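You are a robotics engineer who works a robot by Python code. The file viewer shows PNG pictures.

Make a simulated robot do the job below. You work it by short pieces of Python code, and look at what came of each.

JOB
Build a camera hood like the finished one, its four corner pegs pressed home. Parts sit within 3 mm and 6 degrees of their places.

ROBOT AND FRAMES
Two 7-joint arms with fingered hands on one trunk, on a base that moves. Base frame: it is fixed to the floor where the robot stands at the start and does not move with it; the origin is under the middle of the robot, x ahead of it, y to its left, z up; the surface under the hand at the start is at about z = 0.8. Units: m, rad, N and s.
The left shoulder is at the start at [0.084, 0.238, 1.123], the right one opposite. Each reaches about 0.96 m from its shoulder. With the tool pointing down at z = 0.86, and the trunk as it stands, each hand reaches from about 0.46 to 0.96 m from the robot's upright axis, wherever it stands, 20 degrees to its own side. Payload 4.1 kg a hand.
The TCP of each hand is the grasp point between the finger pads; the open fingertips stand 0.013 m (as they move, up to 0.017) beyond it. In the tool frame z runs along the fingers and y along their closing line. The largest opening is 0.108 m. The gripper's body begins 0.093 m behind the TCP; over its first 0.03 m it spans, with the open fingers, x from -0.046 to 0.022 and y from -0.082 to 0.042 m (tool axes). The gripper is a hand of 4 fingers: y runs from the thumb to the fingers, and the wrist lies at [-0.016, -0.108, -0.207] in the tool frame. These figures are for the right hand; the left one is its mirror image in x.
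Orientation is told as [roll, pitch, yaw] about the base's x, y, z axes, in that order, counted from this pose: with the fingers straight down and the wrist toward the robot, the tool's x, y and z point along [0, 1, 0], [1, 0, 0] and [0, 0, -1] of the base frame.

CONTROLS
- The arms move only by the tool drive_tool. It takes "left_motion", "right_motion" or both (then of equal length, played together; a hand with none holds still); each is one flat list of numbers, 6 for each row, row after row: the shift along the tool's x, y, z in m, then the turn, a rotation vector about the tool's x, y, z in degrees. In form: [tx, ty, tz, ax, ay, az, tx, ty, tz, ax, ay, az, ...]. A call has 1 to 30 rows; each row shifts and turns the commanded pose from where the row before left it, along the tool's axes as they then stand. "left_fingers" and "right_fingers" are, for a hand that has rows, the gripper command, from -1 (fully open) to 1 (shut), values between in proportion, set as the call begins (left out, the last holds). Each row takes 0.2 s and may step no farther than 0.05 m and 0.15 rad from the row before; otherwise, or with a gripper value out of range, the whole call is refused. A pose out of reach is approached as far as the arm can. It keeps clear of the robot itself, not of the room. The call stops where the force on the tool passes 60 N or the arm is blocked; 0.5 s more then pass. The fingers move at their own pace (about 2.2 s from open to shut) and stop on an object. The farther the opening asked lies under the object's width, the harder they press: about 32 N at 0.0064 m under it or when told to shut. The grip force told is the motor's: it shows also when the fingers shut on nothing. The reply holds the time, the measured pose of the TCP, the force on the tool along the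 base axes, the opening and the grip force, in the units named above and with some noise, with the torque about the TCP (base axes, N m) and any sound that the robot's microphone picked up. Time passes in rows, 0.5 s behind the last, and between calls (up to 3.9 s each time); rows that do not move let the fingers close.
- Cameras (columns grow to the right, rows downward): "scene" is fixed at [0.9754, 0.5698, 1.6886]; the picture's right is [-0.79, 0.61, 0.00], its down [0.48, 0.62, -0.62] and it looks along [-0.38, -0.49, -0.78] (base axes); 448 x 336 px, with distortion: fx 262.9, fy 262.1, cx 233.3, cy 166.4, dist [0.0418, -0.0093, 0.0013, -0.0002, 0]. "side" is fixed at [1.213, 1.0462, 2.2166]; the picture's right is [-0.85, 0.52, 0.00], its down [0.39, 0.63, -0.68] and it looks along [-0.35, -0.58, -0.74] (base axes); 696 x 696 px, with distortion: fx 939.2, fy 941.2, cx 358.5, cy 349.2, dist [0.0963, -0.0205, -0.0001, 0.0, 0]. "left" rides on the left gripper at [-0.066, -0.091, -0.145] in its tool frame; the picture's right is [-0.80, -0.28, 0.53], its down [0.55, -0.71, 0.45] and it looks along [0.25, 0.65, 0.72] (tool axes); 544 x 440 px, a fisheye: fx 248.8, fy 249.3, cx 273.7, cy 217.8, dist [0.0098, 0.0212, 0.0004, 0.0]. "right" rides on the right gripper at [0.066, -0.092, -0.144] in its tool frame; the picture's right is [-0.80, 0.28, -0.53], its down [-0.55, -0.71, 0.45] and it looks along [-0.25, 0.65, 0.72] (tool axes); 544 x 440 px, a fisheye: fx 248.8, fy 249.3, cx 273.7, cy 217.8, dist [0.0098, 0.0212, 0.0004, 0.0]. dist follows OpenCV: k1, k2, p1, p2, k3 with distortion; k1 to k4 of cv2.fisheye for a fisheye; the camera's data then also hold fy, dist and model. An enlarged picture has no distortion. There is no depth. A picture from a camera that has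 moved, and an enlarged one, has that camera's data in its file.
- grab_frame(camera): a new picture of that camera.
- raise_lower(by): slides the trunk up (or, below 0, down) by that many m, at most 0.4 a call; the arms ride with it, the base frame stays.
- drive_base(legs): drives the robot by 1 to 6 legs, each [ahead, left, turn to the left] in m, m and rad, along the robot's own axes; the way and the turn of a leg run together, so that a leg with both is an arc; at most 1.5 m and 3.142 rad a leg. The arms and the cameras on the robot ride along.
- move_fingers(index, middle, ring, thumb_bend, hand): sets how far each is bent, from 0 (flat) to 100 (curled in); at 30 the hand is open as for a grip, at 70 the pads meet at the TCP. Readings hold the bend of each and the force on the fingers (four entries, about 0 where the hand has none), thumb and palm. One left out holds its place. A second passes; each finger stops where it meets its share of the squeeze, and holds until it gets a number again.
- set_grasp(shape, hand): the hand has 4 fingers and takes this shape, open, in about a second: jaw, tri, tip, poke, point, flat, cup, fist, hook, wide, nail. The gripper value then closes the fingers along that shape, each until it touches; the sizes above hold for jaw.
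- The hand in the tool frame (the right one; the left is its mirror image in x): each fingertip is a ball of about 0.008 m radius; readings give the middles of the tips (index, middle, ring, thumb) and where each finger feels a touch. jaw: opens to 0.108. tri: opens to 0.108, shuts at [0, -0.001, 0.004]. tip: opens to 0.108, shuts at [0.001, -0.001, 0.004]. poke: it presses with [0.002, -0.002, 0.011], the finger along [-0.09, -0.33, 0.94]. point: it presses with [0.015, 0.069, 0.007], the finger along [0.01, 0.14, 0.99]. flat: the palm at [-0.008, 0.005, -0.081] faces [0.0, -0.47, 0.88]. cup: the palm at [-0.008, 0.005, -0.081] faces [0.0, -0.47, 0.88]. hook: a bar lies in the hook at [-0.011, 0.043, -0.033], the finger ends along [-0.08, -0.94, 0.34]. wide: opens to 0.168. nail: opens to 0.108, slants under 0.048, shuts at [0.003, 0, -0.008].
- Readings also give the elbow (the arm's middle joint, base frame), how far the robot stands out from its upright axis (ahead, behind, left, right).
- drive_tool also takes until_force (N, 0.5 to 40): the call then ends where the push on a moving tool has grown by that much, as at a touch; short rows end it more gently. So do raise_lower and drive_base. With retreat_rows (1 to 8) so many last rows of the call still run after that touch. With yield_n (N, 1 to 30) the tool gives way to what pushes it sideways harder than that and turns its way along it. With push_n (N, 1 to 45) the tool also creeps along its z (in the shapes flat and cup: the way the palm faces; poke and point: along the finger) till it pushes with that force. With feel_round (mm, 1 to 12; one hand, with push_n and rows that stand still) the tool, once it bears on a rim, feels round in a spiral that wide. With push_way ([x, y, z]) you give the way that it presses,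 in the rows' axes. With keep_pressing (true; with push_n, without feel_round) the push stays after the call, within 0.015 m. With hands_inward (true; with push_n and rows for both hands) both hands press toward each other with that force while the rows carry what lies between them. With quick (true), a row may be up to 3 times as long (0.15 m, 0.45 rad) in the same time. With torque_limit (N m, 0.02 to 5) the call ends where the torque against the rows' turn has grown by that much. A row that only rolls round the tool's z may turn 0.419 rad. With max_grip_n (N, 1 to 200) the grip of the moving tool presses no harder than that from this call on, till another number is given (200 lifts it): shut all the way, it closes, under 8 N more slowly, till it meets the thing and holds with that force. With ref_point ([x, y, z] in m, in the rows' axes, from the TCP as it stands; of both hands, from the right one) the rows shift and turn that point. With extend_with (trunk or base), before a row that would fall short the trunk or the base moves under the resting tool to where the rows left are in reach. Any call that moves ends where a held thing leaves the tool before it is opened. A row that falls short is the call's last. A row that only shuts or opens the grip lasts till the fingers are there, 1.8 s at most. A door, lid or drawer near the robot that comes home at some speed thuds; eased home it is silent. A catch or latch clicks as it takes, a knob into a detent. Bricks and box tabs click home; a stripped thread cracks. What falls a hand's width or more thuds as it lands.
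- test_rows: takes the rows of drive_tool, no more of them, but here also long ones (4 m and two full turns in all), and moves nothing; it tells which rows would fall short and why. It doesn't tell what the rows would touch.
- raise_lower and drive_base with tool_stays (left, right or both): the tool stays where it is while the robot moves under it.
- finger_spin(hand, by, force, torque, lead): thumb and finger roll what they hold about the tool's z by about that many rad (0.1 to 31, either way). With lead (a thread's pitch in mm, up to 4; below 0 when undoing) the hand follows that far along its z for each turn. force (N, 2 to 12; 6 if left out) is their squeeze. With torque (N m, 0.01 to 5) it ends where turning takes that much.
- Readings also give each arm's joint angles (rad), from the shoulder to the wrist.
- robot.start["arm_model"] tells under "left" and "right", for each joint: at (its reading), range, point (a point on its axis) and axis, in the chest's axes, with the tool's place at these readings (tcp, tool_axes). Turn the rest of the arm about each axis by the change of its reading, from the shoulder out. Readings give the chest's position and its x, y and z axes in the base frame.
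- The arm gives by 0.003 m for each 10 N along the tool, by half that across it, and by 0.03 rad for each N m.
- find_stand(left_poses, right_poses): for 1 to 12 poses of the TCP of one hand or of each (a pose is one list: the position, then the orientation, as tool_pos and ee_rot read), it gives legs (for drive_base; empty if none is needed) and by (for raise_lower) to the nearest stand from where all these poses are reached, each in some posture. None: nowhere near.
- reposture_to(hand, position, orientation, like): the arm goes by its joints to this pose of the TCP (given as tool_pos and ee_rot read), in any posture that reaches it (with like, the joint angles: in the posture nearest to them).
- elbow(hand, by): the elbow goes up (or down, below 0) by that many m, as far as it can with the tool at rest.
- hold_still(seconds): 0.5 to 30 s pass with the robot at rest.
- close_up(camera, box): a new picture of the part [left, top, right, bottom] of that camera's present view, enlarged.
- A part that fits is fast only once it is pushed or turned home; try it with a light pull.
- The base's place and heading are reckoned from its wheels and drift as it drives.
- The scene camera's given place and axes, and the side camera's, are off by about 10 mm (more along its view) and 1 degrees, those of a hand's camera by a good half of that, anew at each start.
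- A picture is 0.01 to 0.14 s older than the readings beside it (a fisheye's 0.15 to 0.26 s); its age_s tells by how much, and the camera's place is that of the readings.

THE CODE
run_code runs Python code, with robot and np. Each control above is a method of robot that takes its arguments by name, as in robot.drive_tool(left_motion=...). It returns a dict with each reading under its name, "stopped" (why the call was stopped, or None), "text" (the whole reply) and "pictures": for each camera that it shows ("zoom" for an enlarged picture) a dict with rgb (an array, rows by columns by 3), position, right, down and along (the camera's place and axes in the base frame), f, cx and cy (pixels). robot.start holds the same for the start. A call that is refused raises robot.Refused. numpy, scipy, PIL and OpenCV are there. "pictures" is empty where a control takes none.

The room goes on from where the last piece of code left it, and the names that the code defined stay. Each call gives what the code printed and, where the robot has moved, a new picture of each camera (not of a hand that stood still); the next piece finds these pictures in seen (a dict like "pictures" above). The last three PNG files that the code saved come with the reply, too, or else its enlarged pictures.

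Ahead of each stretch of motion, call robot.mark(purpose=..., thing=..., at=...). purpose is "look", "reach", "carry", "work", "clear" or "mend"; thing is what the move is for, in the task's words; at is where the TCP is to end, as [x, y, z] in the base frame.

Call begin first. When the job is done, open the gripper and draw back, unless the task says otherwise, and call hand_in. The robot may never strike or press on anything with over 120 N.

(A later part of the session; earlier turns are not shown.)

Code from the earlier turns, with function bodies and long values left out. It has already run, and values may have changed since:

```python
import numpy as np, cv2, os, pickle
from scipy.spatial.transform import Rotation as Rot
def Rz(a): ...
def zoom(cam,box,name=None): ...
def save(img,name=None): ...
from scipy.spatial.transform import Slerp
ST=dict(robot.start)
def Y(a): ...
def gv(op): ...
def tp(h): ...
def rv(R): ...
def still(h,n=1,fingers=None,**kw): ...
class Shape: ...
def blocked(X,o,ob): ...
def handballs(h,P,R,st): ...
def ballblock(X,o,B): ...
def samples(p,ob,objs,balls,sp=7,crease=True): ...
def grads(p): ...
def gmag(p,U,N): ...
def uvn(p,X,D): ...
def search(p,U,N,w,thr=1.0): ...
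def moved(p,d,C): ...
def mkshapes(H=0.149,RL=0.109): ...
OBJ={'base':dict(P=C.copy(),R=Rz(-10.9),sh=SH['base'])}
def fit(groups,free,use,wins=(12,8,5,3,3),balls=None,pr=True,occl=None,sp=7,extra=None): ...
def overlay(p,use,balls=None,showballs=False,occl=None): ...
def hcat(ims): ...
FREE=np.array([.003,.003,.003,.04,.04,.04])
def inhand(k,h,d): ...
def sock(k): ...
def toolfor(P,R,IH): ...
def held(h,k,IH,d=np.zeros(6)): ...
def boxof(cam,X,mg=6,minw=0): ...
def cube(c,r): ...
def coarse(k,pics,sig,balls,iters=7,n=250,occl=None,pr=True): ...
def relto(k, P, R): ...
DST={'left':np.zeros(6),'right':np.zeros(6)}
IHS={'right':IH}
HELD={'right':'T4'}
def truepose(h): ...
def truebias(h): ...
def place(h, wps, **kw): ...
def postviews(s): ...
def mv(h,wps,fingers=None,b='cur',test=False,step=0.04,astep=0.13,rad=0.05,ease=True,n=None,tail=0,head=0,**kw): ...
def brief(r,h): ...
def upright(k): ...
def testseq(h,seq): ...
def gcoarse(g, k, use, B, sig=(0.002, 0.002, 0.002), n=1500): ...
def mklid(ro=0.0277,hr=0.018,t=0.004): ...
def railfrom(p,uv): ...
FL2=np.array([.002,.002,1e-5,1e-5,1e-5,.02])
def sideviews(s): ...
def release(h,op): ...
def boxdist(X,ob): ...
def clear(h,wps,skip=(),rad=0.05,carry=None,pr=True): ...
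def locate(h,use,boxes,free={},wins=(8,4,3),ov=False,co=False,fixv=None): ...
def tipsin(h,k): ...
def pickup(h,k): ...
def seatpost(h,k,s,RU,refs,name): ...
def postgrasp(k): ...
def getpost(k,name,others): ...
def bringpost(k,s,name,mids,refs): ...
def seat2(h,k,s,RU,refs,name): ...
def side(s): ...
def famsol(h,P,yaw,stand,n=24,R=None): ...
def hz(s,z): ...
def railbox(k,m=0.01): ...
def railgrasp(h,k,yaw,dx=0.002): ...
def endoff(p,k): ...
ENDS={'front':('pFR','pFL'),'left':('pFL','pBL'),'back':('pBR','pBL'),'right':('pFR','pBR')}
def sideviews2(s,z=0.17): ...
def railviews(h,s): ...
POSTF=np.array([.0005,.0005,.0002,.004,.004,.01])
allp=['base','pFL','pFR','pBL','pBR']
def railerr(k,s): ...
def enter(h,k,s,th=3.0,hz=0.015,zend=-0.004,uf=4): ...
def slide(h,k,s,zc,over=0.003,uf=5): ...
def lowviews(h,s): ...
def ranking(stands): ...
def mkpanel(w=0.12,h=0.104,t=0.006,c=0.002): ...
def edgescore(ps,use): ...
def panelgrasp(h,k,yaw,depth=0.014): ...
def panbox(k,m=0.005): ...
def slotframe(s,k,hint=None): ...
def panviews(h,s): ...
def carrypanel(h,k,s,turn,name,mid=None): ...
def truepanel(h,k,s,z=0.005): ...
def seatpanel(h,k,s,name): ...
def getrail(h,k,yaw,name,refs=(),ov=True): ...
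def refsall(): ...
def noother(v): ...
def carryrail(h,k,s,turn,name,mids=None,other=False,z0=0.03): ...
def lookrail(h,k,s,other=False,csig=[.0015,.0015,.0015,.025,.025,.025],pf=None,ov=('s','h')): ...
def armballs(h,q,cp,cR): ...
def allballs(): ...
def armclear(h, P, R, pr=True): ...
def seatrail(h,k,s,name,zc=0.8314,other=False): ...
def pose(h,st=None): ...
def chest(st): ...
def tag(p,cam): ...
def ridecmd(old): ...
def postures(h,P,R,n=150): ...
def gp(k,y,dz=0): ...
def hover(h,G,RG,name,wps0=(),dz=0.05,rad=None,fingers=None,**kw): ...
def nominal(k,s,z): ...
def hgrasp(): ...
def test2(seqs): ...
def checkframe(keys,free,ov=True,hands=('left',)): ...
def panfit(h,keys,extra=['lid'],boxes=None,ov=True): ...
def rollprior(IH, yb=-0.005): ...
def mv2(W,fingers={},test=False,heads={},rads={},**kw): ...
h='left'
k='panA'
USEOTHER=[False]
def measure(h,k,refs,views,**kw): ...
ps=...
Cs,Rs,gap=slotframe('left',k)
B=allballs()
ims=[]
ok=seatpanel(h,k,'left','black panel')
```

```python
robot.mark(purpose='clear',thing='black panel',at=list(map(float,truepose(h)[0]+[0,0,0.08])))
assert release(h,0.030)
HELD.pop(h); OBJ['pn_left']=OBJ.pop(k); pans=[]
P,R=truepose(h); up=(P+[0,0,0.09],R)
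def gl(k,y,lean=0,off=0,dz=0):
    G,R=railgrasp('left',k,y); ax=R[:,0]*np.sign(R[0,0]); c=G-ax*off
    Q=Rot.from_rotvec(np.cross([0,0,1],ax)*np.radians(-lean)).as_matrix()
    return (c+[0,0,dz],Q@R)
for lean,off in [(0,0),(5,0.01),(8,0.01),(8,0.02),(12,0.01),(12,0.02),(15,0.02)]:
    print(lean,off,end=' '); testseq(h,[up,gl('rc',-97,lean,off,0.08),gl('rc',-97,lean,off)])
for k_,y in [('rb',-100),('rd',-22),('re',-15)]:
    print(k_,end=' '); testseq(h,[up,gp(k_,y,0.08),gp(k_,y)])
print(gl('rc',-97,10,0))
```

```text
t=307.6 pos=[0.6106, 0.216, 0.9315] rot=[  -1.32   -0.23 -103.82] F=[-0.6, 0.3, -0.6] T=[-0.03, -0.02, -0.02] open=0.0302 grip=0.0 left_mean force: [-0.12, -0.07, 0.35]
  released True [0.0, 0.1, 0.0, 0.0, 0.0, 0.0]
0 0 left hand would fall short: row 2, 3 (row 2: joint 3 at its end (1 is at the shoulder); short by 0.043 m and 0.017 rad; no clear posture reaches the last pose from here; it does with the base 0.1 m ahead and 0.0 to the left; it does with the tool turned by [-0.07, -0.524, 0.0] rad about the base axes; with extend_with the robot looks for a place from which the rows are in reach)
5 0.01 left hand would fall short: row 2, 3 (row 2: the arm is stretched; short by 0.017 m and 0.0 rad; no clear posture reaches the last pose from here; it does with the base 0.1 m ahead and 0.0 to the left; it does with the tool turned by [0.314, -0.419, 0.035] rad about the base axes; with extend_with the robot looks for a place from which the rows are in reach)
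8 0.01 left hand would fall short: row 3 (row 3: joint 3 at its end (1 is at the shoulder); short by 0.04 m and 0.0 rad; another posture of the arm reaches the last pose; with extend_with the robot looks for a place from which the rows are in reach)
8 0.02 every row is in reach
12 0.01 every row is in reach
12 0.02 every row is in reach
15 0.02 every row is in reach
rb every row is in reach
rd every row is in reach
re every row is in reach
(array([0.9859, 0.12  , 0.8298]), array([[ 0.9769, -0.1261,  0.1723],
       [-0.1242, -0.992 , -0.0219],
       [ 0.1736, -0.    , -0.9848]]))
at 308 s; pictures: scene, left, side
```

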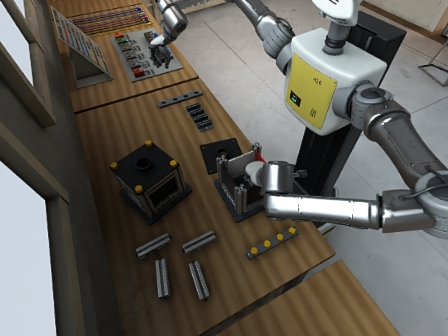

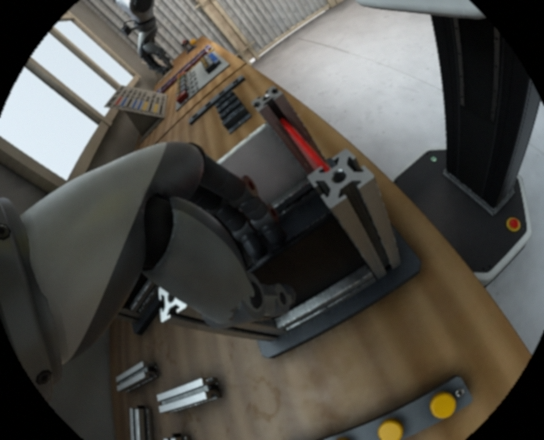

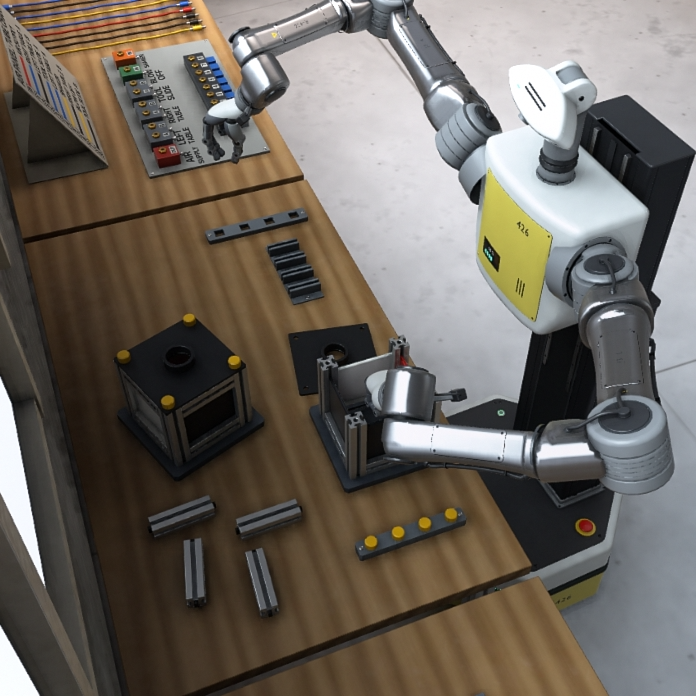

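```python
k='rb'; G,RG=railgrasp(h,k,-100)
def topose(s,yaw,dz=0):
    a,b=[OBJ[q]['P'] for q in ENDS[s]]; return (np.r_[((a+b)/2)[:2],0.9504+0.013+dz],Y(yaw))
for s in ['front','back']:
    testseq(h,[up,gp(k,-100,0.06),gp(k,-100),gp(k,-100,0.1),(np.array([0.72,0.2,1.05]),Y(-150)),topose(s,-191,0.06),topose(s,-191)])
P,R=truepose(h)
wps=[(P+[0,0,0.088],R),(np.array([0.76,0.21,1.015]),RG),(G+[0,0,0.085],RG),(G+[0,0,0.05],RG)]; rad=[0.025,0.06,0.025]
c=clear(h,wps,rad=rad); assert c>0.002 and mv(h,wps,rad=rad,test=True)
robot.mark(purpose='reach',thing='rail',at=list(map(float,G)))
mv(h,wps,rad=rad,fingers=gv(0.046))
DST[h]=np.array([-.001,-.001,0,0,0,0])
```

```text
every row is in reach
every row is in reach
  clearance pn_left:9(@0/24) pBL:25(@0/65) pFL:33(@0/29) rb:36(@39/42)
12 rows: every row is in reach
t=310.5 pos=[0.8615, 0.2055, 0.8821] rot=[ -0.06   0.11 -99.64] F=[-0.7, 1.1, -0.4] T=[0.03, -0.01, 0.03] open=0.0454 grip=0.0
at 310 s; pictures: scene, left, side
```

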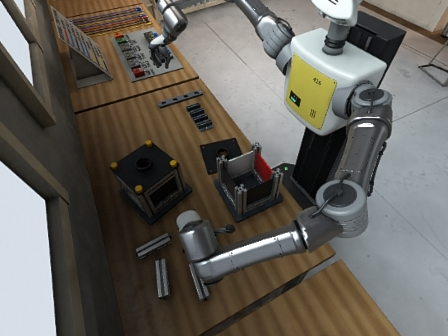

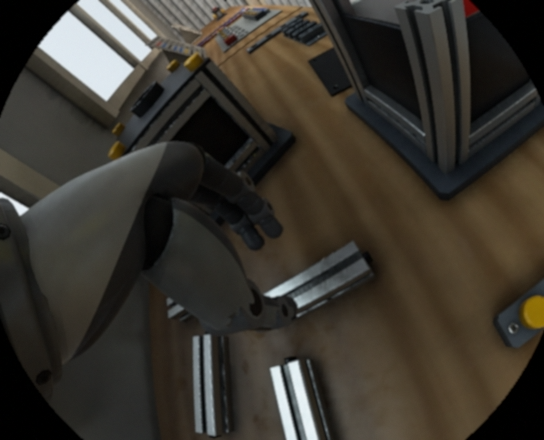

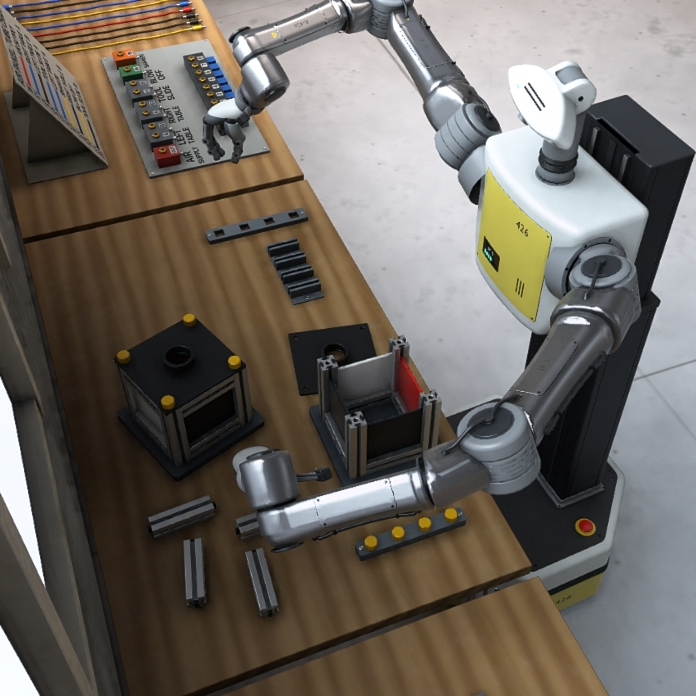

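```python
pn=['pn_front','pn_left','pn_back','pn_right']
for q in pn:
    s=q[3:]; Cs,Rs,gap=slotframe(s,q); OBJ[q]['P']=np.r_[Cs[:2],0.8394]; OBJ[q]['R']=Rs
ps=checkframe(refsall()+pn,{**{q:np.array([.0007,.0007,.002,.003,.003,.003]) for q in pn},**{q:POSTF for q in allp[1:]}},ov=False,hands=())
for s in ['front','left','back','right']: print(s,round(slotframe(s,'pn_'+s)[2]*1000,2))
getrail(h,k,-100,'rail',refs=['rd','re'])
```

```text
pn_front [-69.8   0.9  21. ] [ 0.   0.  -0.3]
   pn_left [ 0.1 72.5 21.2] [-0.   0.  -0.8]
   pn_back [70.8  0.7 21.7] [ 0.  0. -0.]
   pn_right [ -0.3 -70.5  22.5] [-0.  -0.1  0.6]
   pFL [-69.9  70.3   0.8] [-0.5 -0.   0.2]
   pFR [-70.2 -69.4   0.1] [ 0.4 -0.2  0. ]
   pBL [70.2 70.8  0.4] [-0.1  0.  -0. ]
   pBR [ 70.4 -69.6   0.4] [ 0.1 -0.1  0.8]
front 112.14
left 110.27
back 110.96
right 110.9
  gcoarse [-1.  -2.1  2. ] 5.27
  station [-1.  -2.1  2.6] to go [ -1.2   1.8 -53.9]
t=312.0 pos=[0.8596, 0.2057, 0.8281] rot=[  0.29  -0.11 -99.64] F=[0.2, 0.2, -0.8] T=[0.02, -0.01, -0.03] open=0.0454 grip=0.2
t=313.9 pos=[0.8596, 0.2058, 0.8279] rot=[  0.29  -0.11 -99.64] F=[-0.2, -0.8, -0.6] T=[0.01, 0.03, -0.02] open=0.0253 grip=15.0 left_mean force: [0.23, 0.0, 0.14] left_touch: [[-0.0089, 0.0154, 0.0035], [0.0105, 0.015, 0.0042], -, [0.0012, -0.0153, 0.0023]]
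[[ -9.7 -23.4   7. ]
 [  8.7 -22.1   7.3]
 [ -1.1  18.2   8.9]] [6.8, 6.8, 0.0, 0.0, 13.7, 0.1]
at 314 s; pictures: scene, left, side, v0087.png
```

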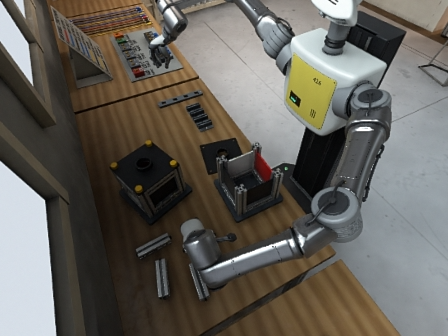

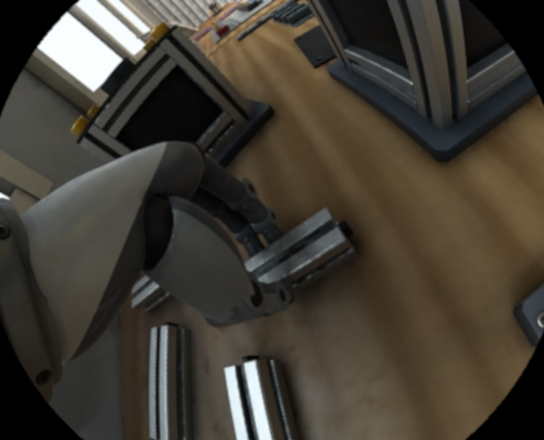

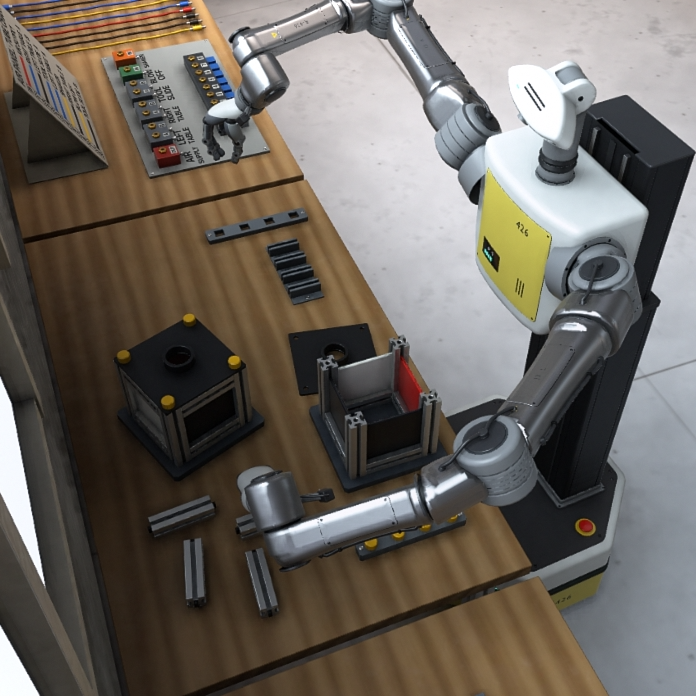

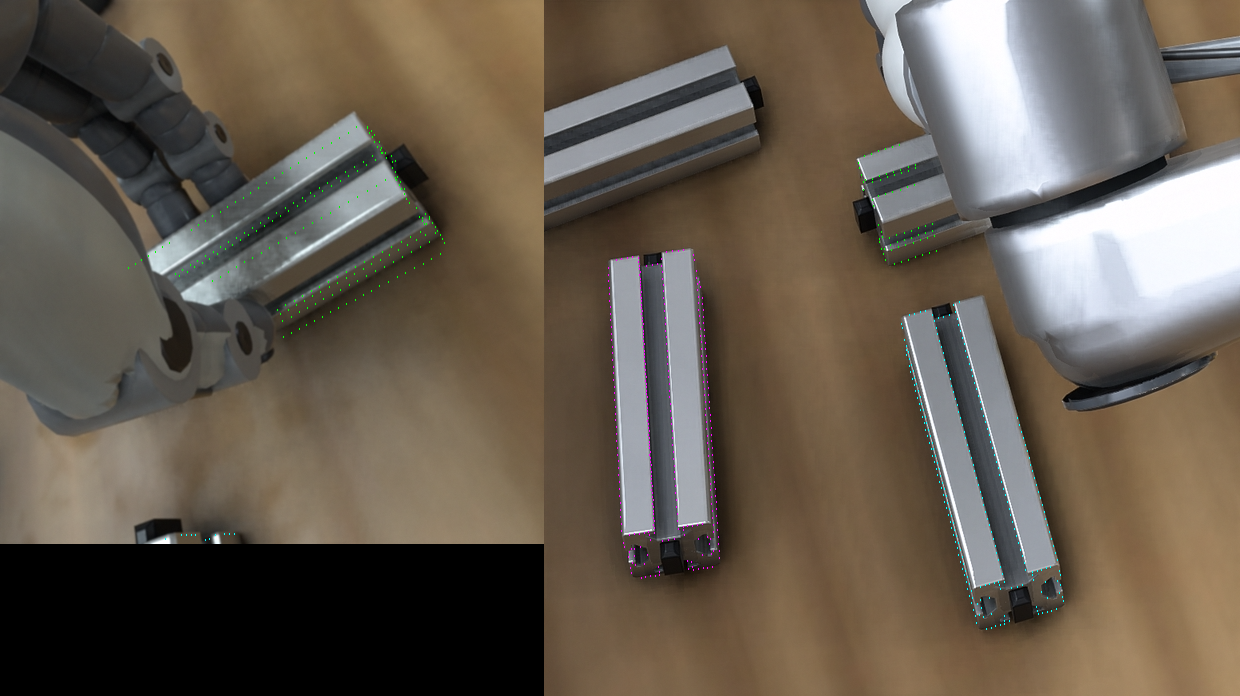

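```python
def refitheld(h,k,refs,ov=True):
    B=allballs(); use=[k]+refs
    pics=[moved(zoom(h,boxof(h,railbox(k))),DST[h],tp(h)[0]),zoom('side',boxof('side',railbox(k),minw=116))]
    for p in pics: grads(p)
    coarse(k,pics,np.array([.002,.002,.0003,.01,.01,.04]),B)
    ps,res=locate(h,use,[railbox(q) for q in use],free={k:FREE*np.array([.5,.5,.1,.3,.3,1])},fixv=np.vstack([railbox(q) for q in use]),wins=(4,3))
    print(tipsin(h,k).tolist(),np.round(DST[h][:3]*1000,1)); pickup(h,k)
    if ov: save(hcat([overlay(p,use,B) for p in ps['h'][:1]+ps['s']]))
refitheld(h,k,['rd','re'],ov=False)
USEOTHER[0]=False
carryrail(h,k,'front',-90,'rail',mids=lambda P,R,Ph,Rh:[(np.array([0.76,0.20,1.035]),Slerp([0,1],Rot.from_matrix([R,Rh]))(0.35).as_matrix()),(np.r_[Ph[0]+0.05,Ph[1],1.04],Rh)])
```

```text
coarse rb [-0.5 -2.2  0. ] [ 0.  -0.1  2.6] score 5.12
[[-10.9, -20.8, 6.6], [7.5, -20.3, 7.0], [-0.5, 20.3, 8.5]] [-0.5 -0.9  0.3]
  clearance table:10(@0/91) pFL:10(@58/87) pFR:11(@58/191) pBL:31(@21/87)
18 rows: every row is in reach
t=318.0 pos=[0.5275, 0.1592, 0.9984] rot=[  0.17   0.17 168.05] F=[0.5, -0.1, -0.5] T=[0.0, 0.03, -0.01] open=0.0248 grip=15.2 left_touch: [[-0.0085, 0.0146, 0.0046], [0.0099, 0.0152, 0.004], -, [0.0006, -0.0147, 0.0033]]
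  coarse rb [ 0.1  0.1 -0.7] [-1.9 -0.6  0.7] score 5.28
  station [-1.9  1.8  0.8] [-0.09 -0.18  0.05] inhand [ 0.0018 -0.0012  0.0104]
[[-10.8, -21.4, 6.6], [7.6, -20.9, 6.5], [-0.1, 19.7, 7.4]]
  rb: along -2.36 across -1.58 up 23.44 | roll 1.65 pitch -1.44 yaw 0.55 | gap 111.48
at 318 s; pictures: scene, left, side, v0088.png
```

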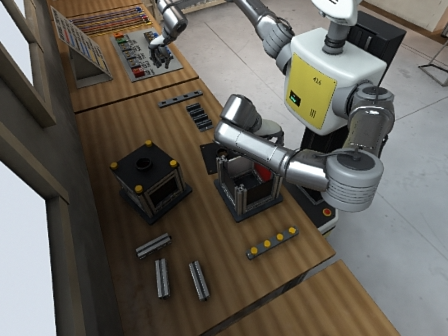

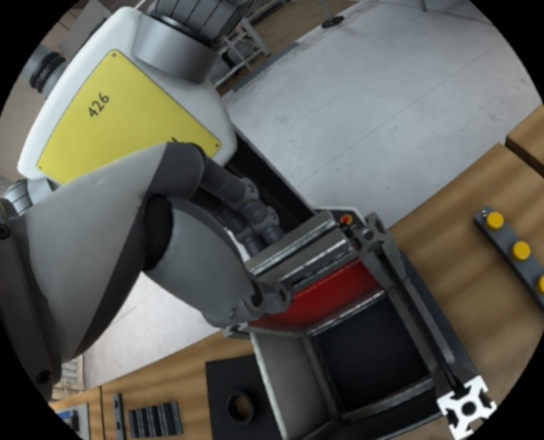

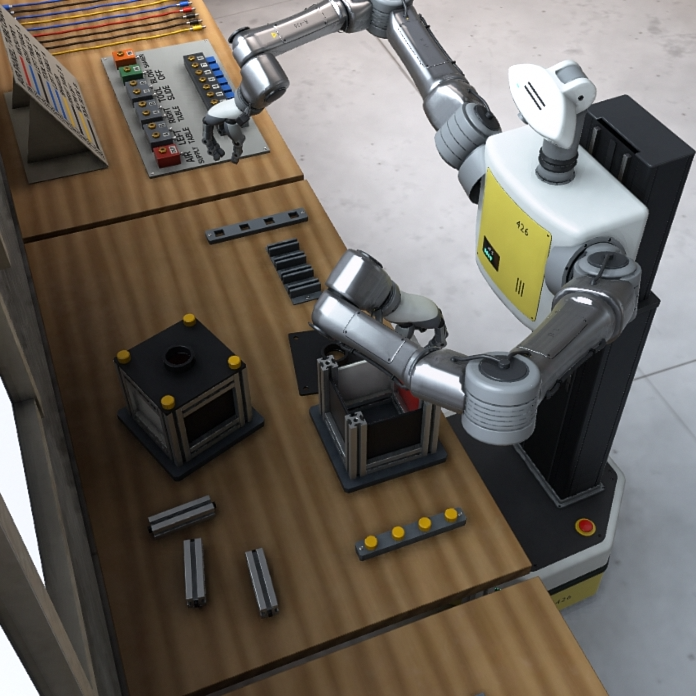

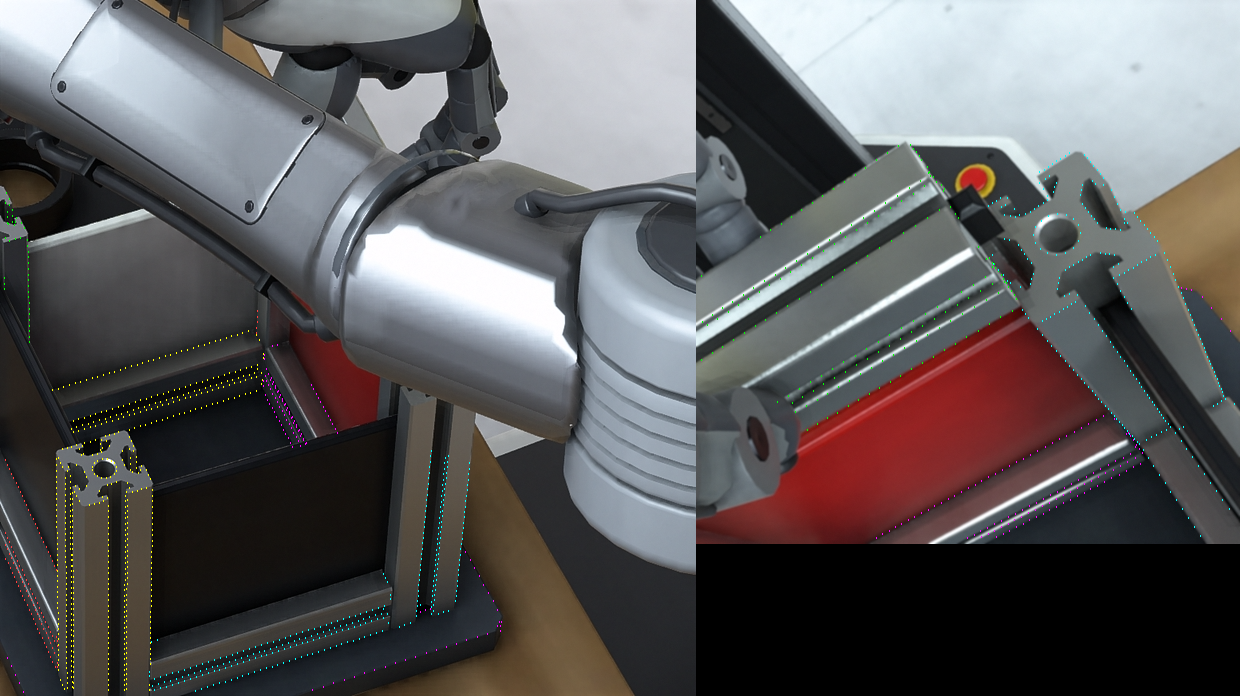

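```python
ok=seatrail(h,k,'front','upper rail',zc=0.9504); print(ok, OBJ[k]['P'])
```

```text
arm clearance [('pBL', 113), ('pBR', 118)] q [ 1.61  0.89 -1.55  1.93 -0.84  1.58  1.15]
  rb: along -2.36 across -1.58 up 23.44 | roll 1.65 pitch -1.44 yaw 0.55 | gap 111.48
t=320.9 pos=[0.5283, 0.1565, 0.9746] rot=[ -1.2   -1.38 167.65] F=[0.2, -0.6, -0.3] T=[0.0, -0.05, -0.02] open=0.0247 grip=15.1 left_touch: [[-0.0091, 0.0148, 0.0046], [0.0104, 0.0147, 0.004], -, [0.0013, -0.0153, 0.0026]]
  coarse rb [-0.1 -0.  -1.2] [0.  0.4 0.9] score 5.08
  station [-1.4  0.5 -2. ] [-0.03  0.04  0.13] inhand [ 0.0019 -0.0013  0.0107]
[[-11.0, -21.4, 6.9], [7.5, -21.0, 6.8], [-0.1, 19.7, 7.9]]
  rb: along 0.65 across 0.39 up -3.60 | roll -0.47 pitch -0.05 yaw 0.55 | gap 110.19
  clearance pn_front:13(@1/0) pFL:33(@1/28) pFR:39(@1/47) pn_left:59(@1/24)
t=322.3 pos=[0.5294, 0.158, 0.9604] rot=[ -1.09  -1.15 167.36] F=[0.2, 0.7, 0.9] T=[0.02, 0.0, 0.04] open=0.0248 grip=15.1 left_touch: [[-0.0086, 0.0149, 0.0035], [0.0085, 0.0152, 0.0034], -, [0.0013, -0.0145, 0.003]] stopped in row 3 (left hand): the force on the tool changed by as much as was asked; the commanded pose now lies on the row's line, as far along as th
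  coarse rb [-1.1 -0.1 -1.1] [ 0.5  0.8 -1.1] score 5.18
  station [-1.8  1.2  0.1] [0.09 0.05 0.  ] inhand [ 0.0021 -0.001   0.0112]
  rb: along -0.82 across -0.08 up -16.16 | roll 0.56 pitch 0.62 yaw -0.63 | gap 111.53
[[-10.9, -21.2, 7.4], [6.8, -21.0, 8.3], [-0.8, 20.1, 8.1]]
False [0.5297 0.1579 0.9492]
at 322 s; pictures: scene, left, side, v0089.png
```

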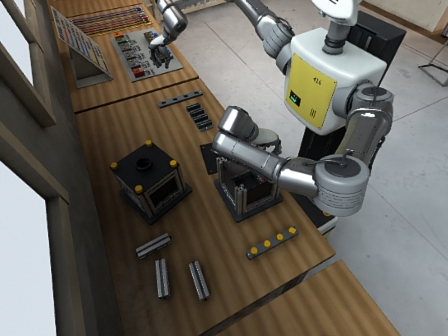

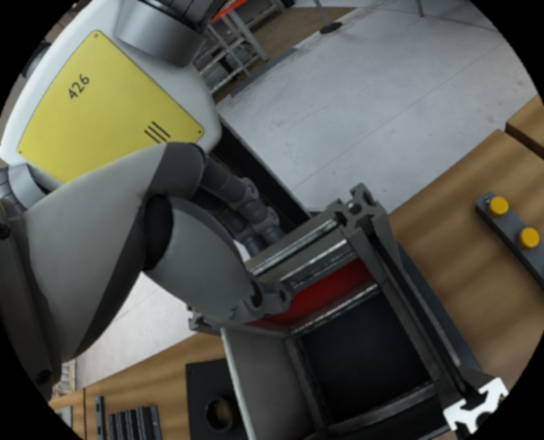

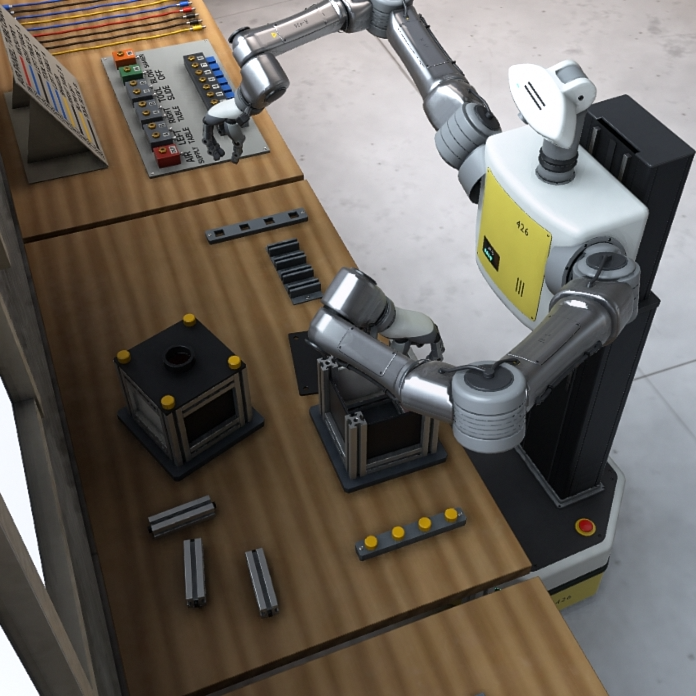

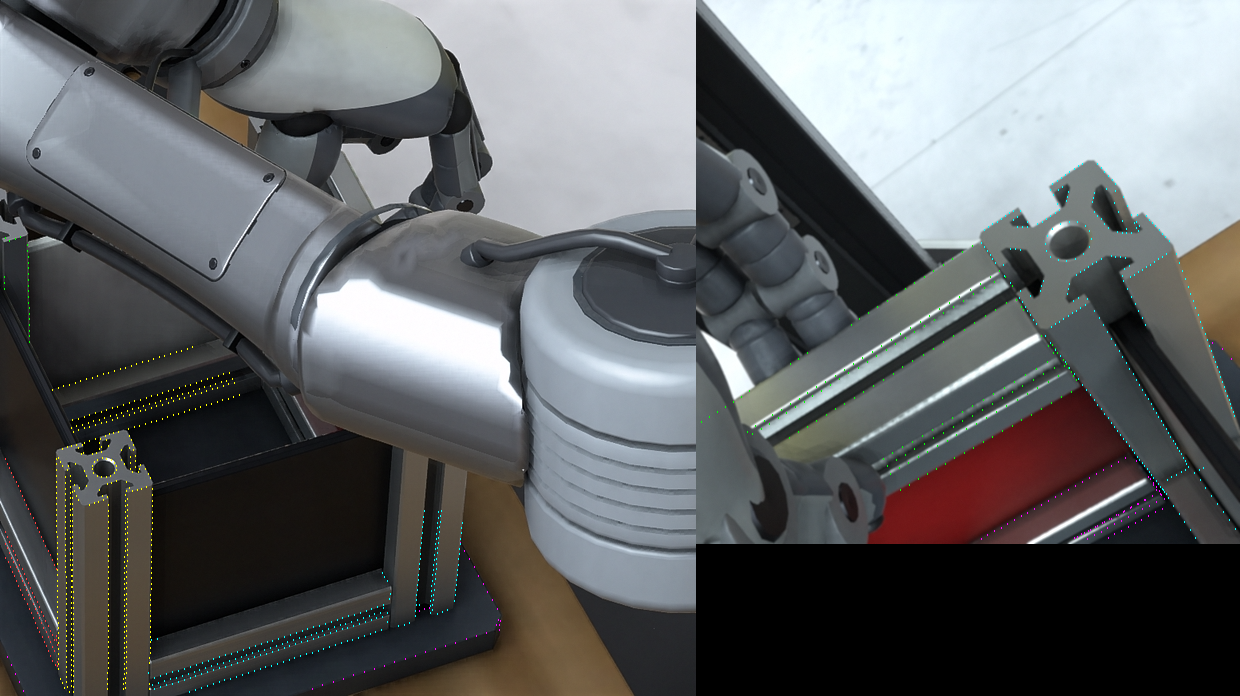

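```python
robot.mark(purpose='clear',thing='upper rail',at=list(map(float,truepose(h)[0]+[0,0,0.05])))
assert release(h,0.046)
HELD.pop(h); OBJ['up_front']=OBJ.pop(k)
k='re'; G,RG=railgrasp(h,k,-15); P,R=truepose(h)
wps=[(P+[0,0,0.06],R),(np.array([0.70,0.23,1.035]),Y(-120)),(np.array([0.86,0.285,0.98]),Y(-50)),(G+[0,0,0.085],RG),(G+[0,0,0.05],RG)]; rad=[0.025,0.08,0.06,0.025]
c=clear(h,wps,rad=rad); print(mv(h,wps,rad=rad,test=True)); 
testseq(h,wps+[(G,RG),(G+[0,0,0.1],RG),(np.array([0.75,0.2,1.04]),Y(-70)),topose('right',-101,0.06),topose('right',-101)])
```

```text
t=323.8 pos=[0.5295, 0.1584, 0.9603] rot=[ -1.09  -1.15 167.3 ] F=[-0.5, 0.0, -0.4] T=[-0.02, -0.02, 0.01] open=0.0448 grip=0.2 left_mean force: [-0.17, 0.1, 0.17]
  released True [0.1, 0.1, 0.0, 0.1, 0.1, 0.0]
  clearance up_front:7(@0/0) pn_front:29(@0/0) re:37(@87/24) pFL:38(@0/24)
28 rows: every row is in reach
True
every row is in reach
at 324 s; pictures: scene, left, side
```

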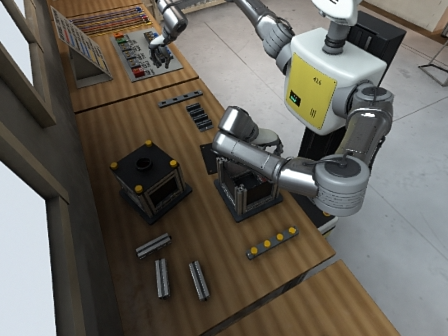

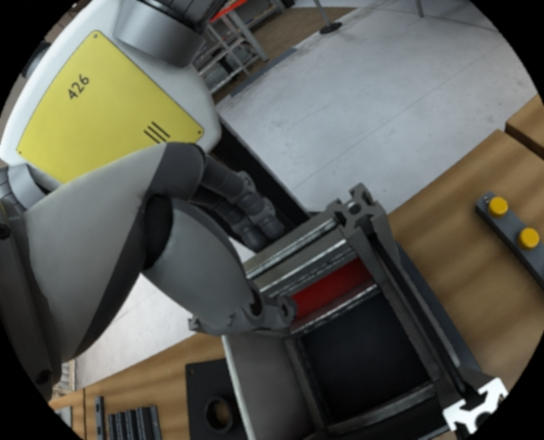

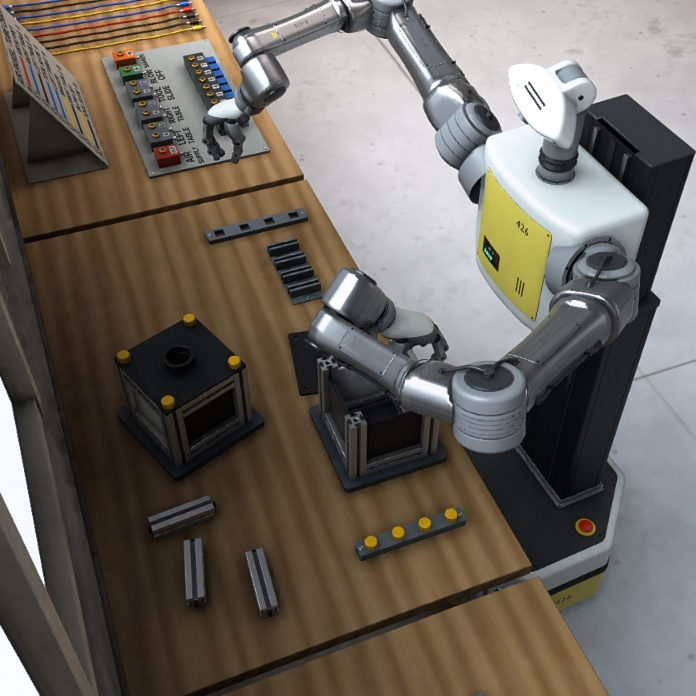

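```python
robot.mark(purpose='reach',thing='rail',at=list(map(float,G)))
r=mv(h,wps,rad=rad); assert not r['stopped']
print(ST['left_joint angles']); DST[h]=np.array([-.001,-.001,0,0,0,0])
testseq(h,[(G,RG)])
print(np.round((G+[0,0,0.05]-truepose(h)[0])*1000,1))
```

```text
t=330.3 pos=[0.9324, 0.3035, 0.8826] rot=[ -0.4   -0.06 -15.7 ] F=[-1.3, -0.1, -0.2] T=[-0.02, -0.01, 0.01] open=0.0453 grip=0.0
[1.899, 0.96, -2.562, 1.349, -0.546, 0.188, 3.011]
every row is in reach
[-1.7  0.8 -2.8]
at 330 s; pictures: scene, left, side
```

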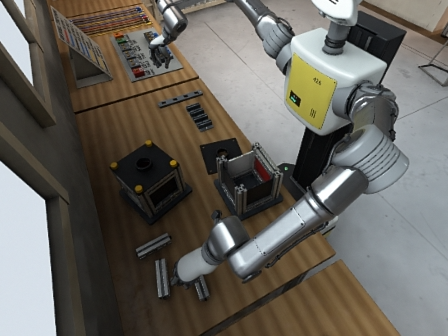

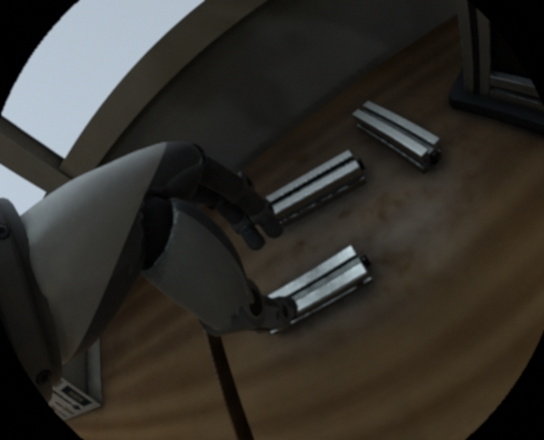

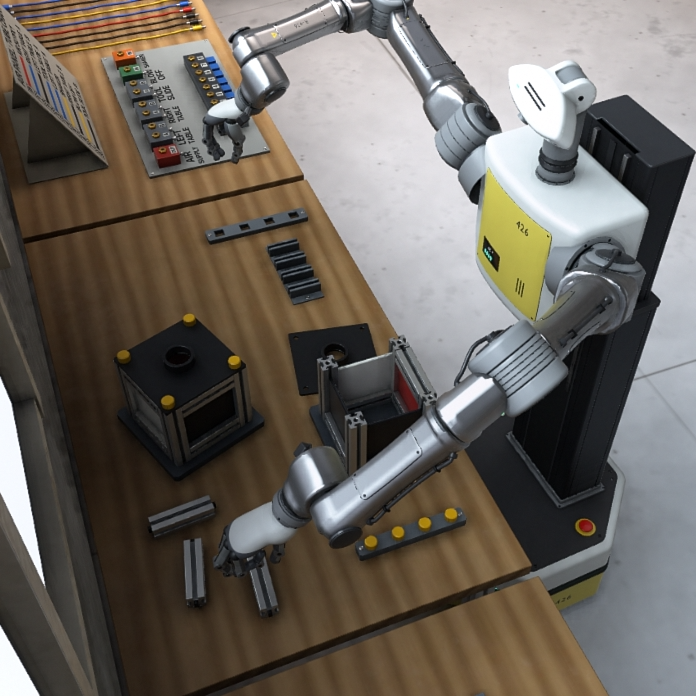

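```python
def getrail2(h,k,yaw,name,refs=()):
    use=[k]+list(refs); fv=np.vstack([railbox(q) for q in use])
    ps,res=locate(h,use,[railbox(q) for q in use],co=True,free={k:FL2*0.4},fixv=fv)
    G,RG=railgrasp(h,k,yaw); G=G+[0,0,0.001+max(0,DST[h][2]-0.0005)*0.7]; print('  station',np.round(DST[h][:3]*1000,1),'to go',np.round((G-truepose(h)[0])*1000,1))
    assert np.abs(DST[h][:3]).max()<0.007 and np.abs((G-truepose(h)[0])[:2]).max()<0.02
    wps=[(G+[0,0,0.021],RG),(G,RG)]; assert mv(h,wps,step=0.018,rad=0.008,test=True)
    robot.mark(purpose='reach',thing=name,at=list(map(float,G)))
    r=mv(h,wps,step=0.018,rad=0.008); assert not r['stopped']
    print('  off',np.round((G-truepose(h)[0])*1000,1))
    still(h,4,fingers=1,max_grip_n=15)
    refitheld(h,k,list(refs)); print(ST[h+'_finger forces'])
getrail2(h,k,-15,'rail',refs=['rd','rc'])
```

```text
gcoarse [ 0.8 -3.   2. ] 4.74
  station [ 2.4 -4.  -0.4] to go [ -5.    3.8 -51.4]
5 rows: left hand would fall short: row 3 (row 3: joint 3, 7 at its end (1 is at the shoulder); short by 0.008 m and 0.017 rad; another posture of the arm reaches the last pose; with extend_with the robot looks for a place from which the rows are in reach)
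Traceback (most recent call last):
  File "code119", line 12, in <module>
    getrail2(h,k,-15,'rail',refs=['rd','rc'])
    ~~~~~~~~^^^^^^^^^^^^^^^^^^^^^^^^^^^^^^^^^
  File "code119", line 6, in getrail2
    wps=[(G+[0,0,0.021],RG),(G,RG)]; assert mv(h,wps,step=0.018,rad=0.008,test=True)
                                            ~~^^^^^^^^^^^^^^^^^^^^^^^^^^^^^^^^^^^^^^
AssertionError
at 330 s; pictures: scene, side, 1890_zoom.png, 1893_zoom.png, 1895_zoom.png
```

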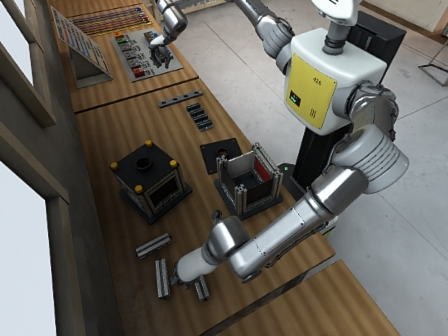

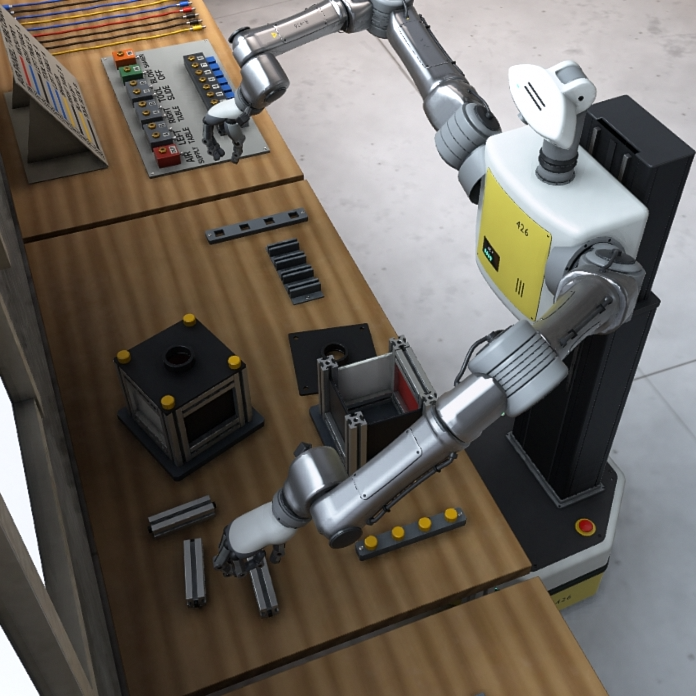

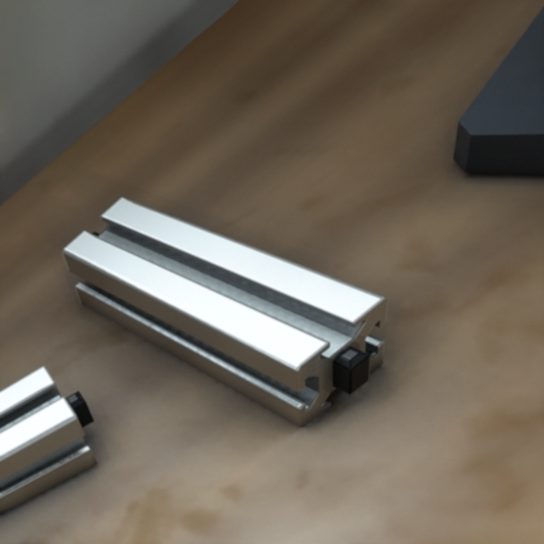

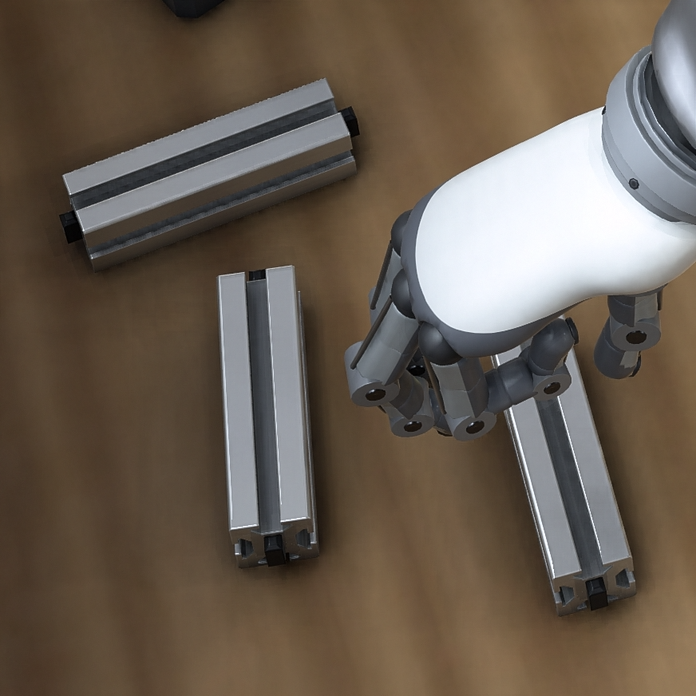

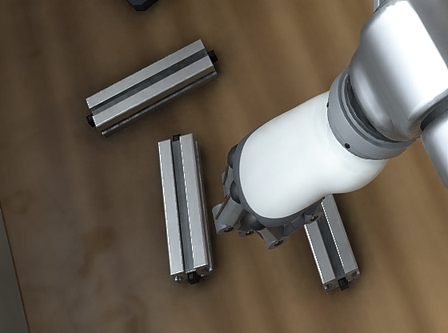

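```python
G,RG=railgrasp(h,k,-15); G=G+[0,0,0.001]
for dy in [0,-1.5,-3,-4.5,-6]:
    R_=Rz(dy)@RG; print(dy,end=' '); mv(h,[(G+[0,0,0.021],R_),(G,R_)],step=0.018,rad=0.008,test=True)
print([ (j['range']) for j in robot.start['arm_model']['left']['joints']] if 'joints' in robot.start['arm_model']['left'] else robot.start['arm_model']['left'].keys())
print(ST['left_elbow'] if 'left_elbow' in ST else [q for q in ST if 'elbow' in q])
```

```text
0 5 rows: left hand would fall short: row 3 (row 3: joint 3, 7 at its end (1 is at the shoulder); short by 0.008 m and 0.017 rad; another posture of the arm reaches the last pose; with extend_with the robot looks for a place from which the rows are in reach)
-1.5 5 rows: every row is in reach
-3 5 rows: every row is in reach
-4.5 5 rows: every row is in reach
-6 5 rows: every row is in reach
dict_keys(['at', 'range', 'point', 'axis', 'slides', 'tcp', 'tool_axes'])
[0.5815, 0.4579, 1.2899]
at 330 s; pictures: scene, side
```

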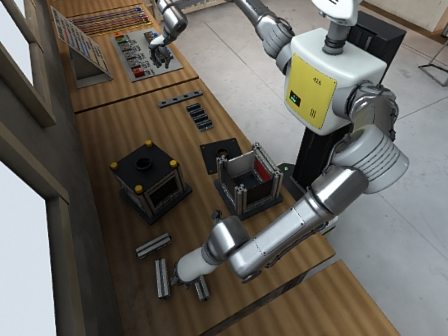

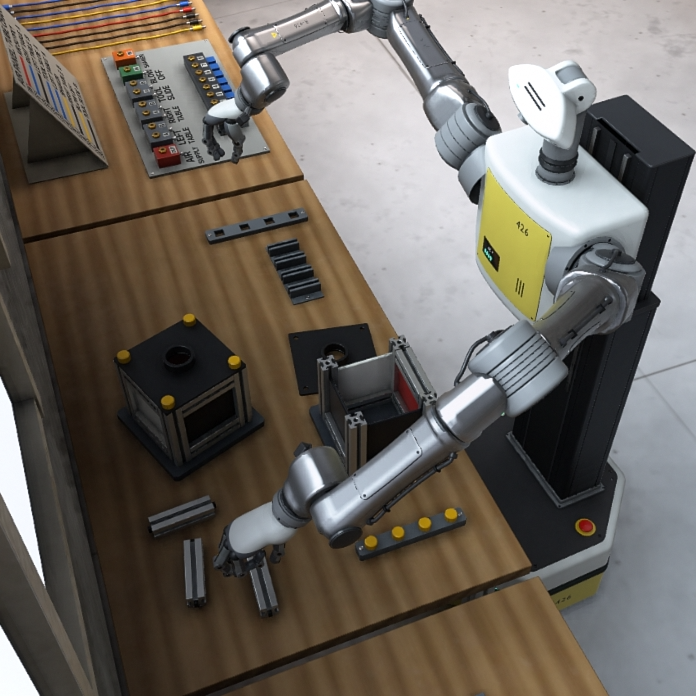

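```python
use=['re','rd','rc']
ps,res=locate(h,use,[railbox(q) for q in use],free={q:FL2*0.4 for q in use},fixv=np.vstack([railbox(q) for q in use]),ov=True)
G,RG=railgrasp(h,k,-15); G=G+[0,0,0.001]; print(np.round((G-truepose(h)[0])*1000,1))
```

```text
h d [ 2.61 -4.23 -0.9 ] [-0.16 -0.06 -0.17] sd [0.21 0.27 0.38] [0.1  0.11 0.08]
  c d [-0.67  0.35 -0.12] [-0.  0.  0.] sd [0.16 0.19 0.28] [0. 0. 0.]
  re d [-0.02 -0.15  0.  ] [-0.    0.    0.06] sd [0.09 0.22 0.  ] [0.   0.   0.12]
  rd d [-0.08 -0.22  0.  ] [-0.   -0.    0.02] sd [0.09 0.15 0.  ] [0.  0.  0.1]
  rc d [ 0.09 -0.07 -0.  ] [ 0.   0.  -0.1] sd [0.17 0.08 0.  ] [0.  0.  0.1]
   h0/re:204/235~0.5 h0/rd:57/69~0.8 h1/re:9/10~0.6 h1/rd:316/318~0.7 h1/rc:88/89~0.6 h2/rd:77/86~0.5 h2/rc:314/364~0.7 s0/re:172/181~0.6 s0/rd:261/264~0.6 s0/rc:327/336~0.4 c0/re:68/68~0.5 c0/rd:148/151~0.6 c0/rc:147/154~0.3
[ -5.3   3.9 -50.9]
at 330 s; pictures: v0090.png
```

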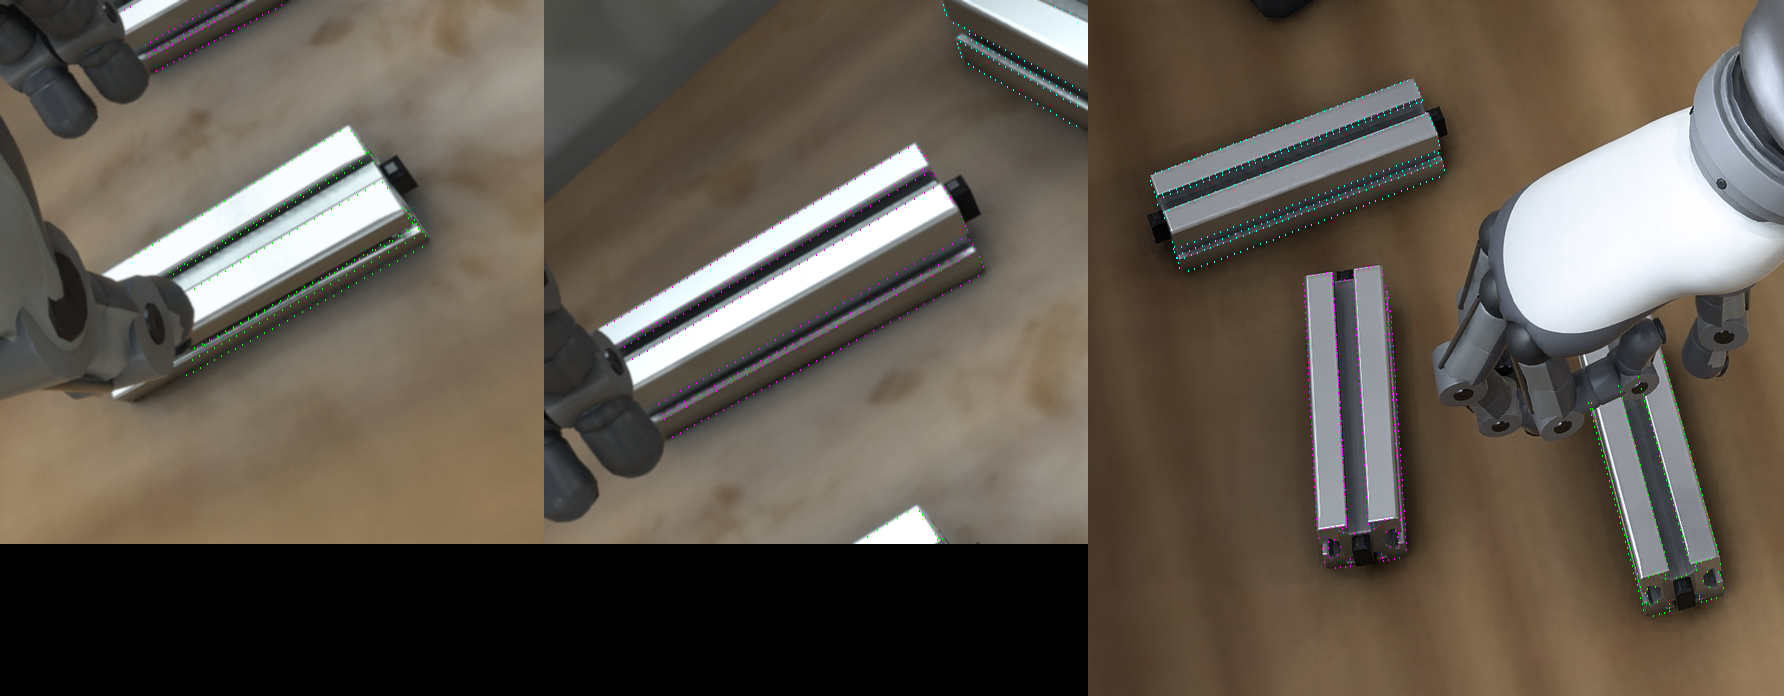

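```python
R_=Rz(-3)@RG; wps=[(G+[0,0,0.021],R_),(G,R_)]; assert mv(h,wps,step=0.018,rad=0.008,test=True)
robot.mark(purpose='reach',thing='rail',at=list(map(float,G)))
r=mv(h,wps,step=0.018,rad=0.008); assert not r['stopped']
off=G-truepose(h)[0]; print('  off',np.round(off*1000,1),ST['left_joint angles']); assert abs(off[2])<0.0025
still(h,4,fingers=1,max_grip_n=15)
refitheld(h,k,['rd','rc']); print(ST[h+'_finger forces'])
```

```text
5 rows: every row is in reach
t=332.2 pos=[0.9258, 0.3059, 0.8315] rot=[  0.52   0.46 -17.13] F=[-0.3, -0.2, 0.1] T=[0.03, 0.04, 0.01] open=0.0453 grip=0.2
  off [1.3 1.5 0.2] [1.801, 0.942, -2.538, 1.34, -0.553, 0.12, 2.964]
t=334.5 pos=[0.9258, 0.3059, 0.8312] rot=[  0.52   0.29 -17.13] F=[-0.8, 1.1, -0.6] T=[-0.03, 0.04, -0.04] open=0.0242 grip=14.5 left_mean force: [0.11, 0.16, 0.06] left_touch: [[-0.0097, 0.0134, 0.0037], [0.009, 0.0143, 0.0041], -, [0.0006, -0.016, 0.0025]]
  coarse re [-2.8 -0.4 -0.2] [-0.1  0.7 -2. ] score 4.92
[[11.5, 21.5, 9.0], [-5.9, 21.1, 10.6], [1.0, -19.2, 11.3]] [ 1.7 -2.3  0.4]
[7.1, 6.9, 0.0, 0.0, 14.2, 0.0]
at 335 s; pictures: scene, left, side, v0091.png
```

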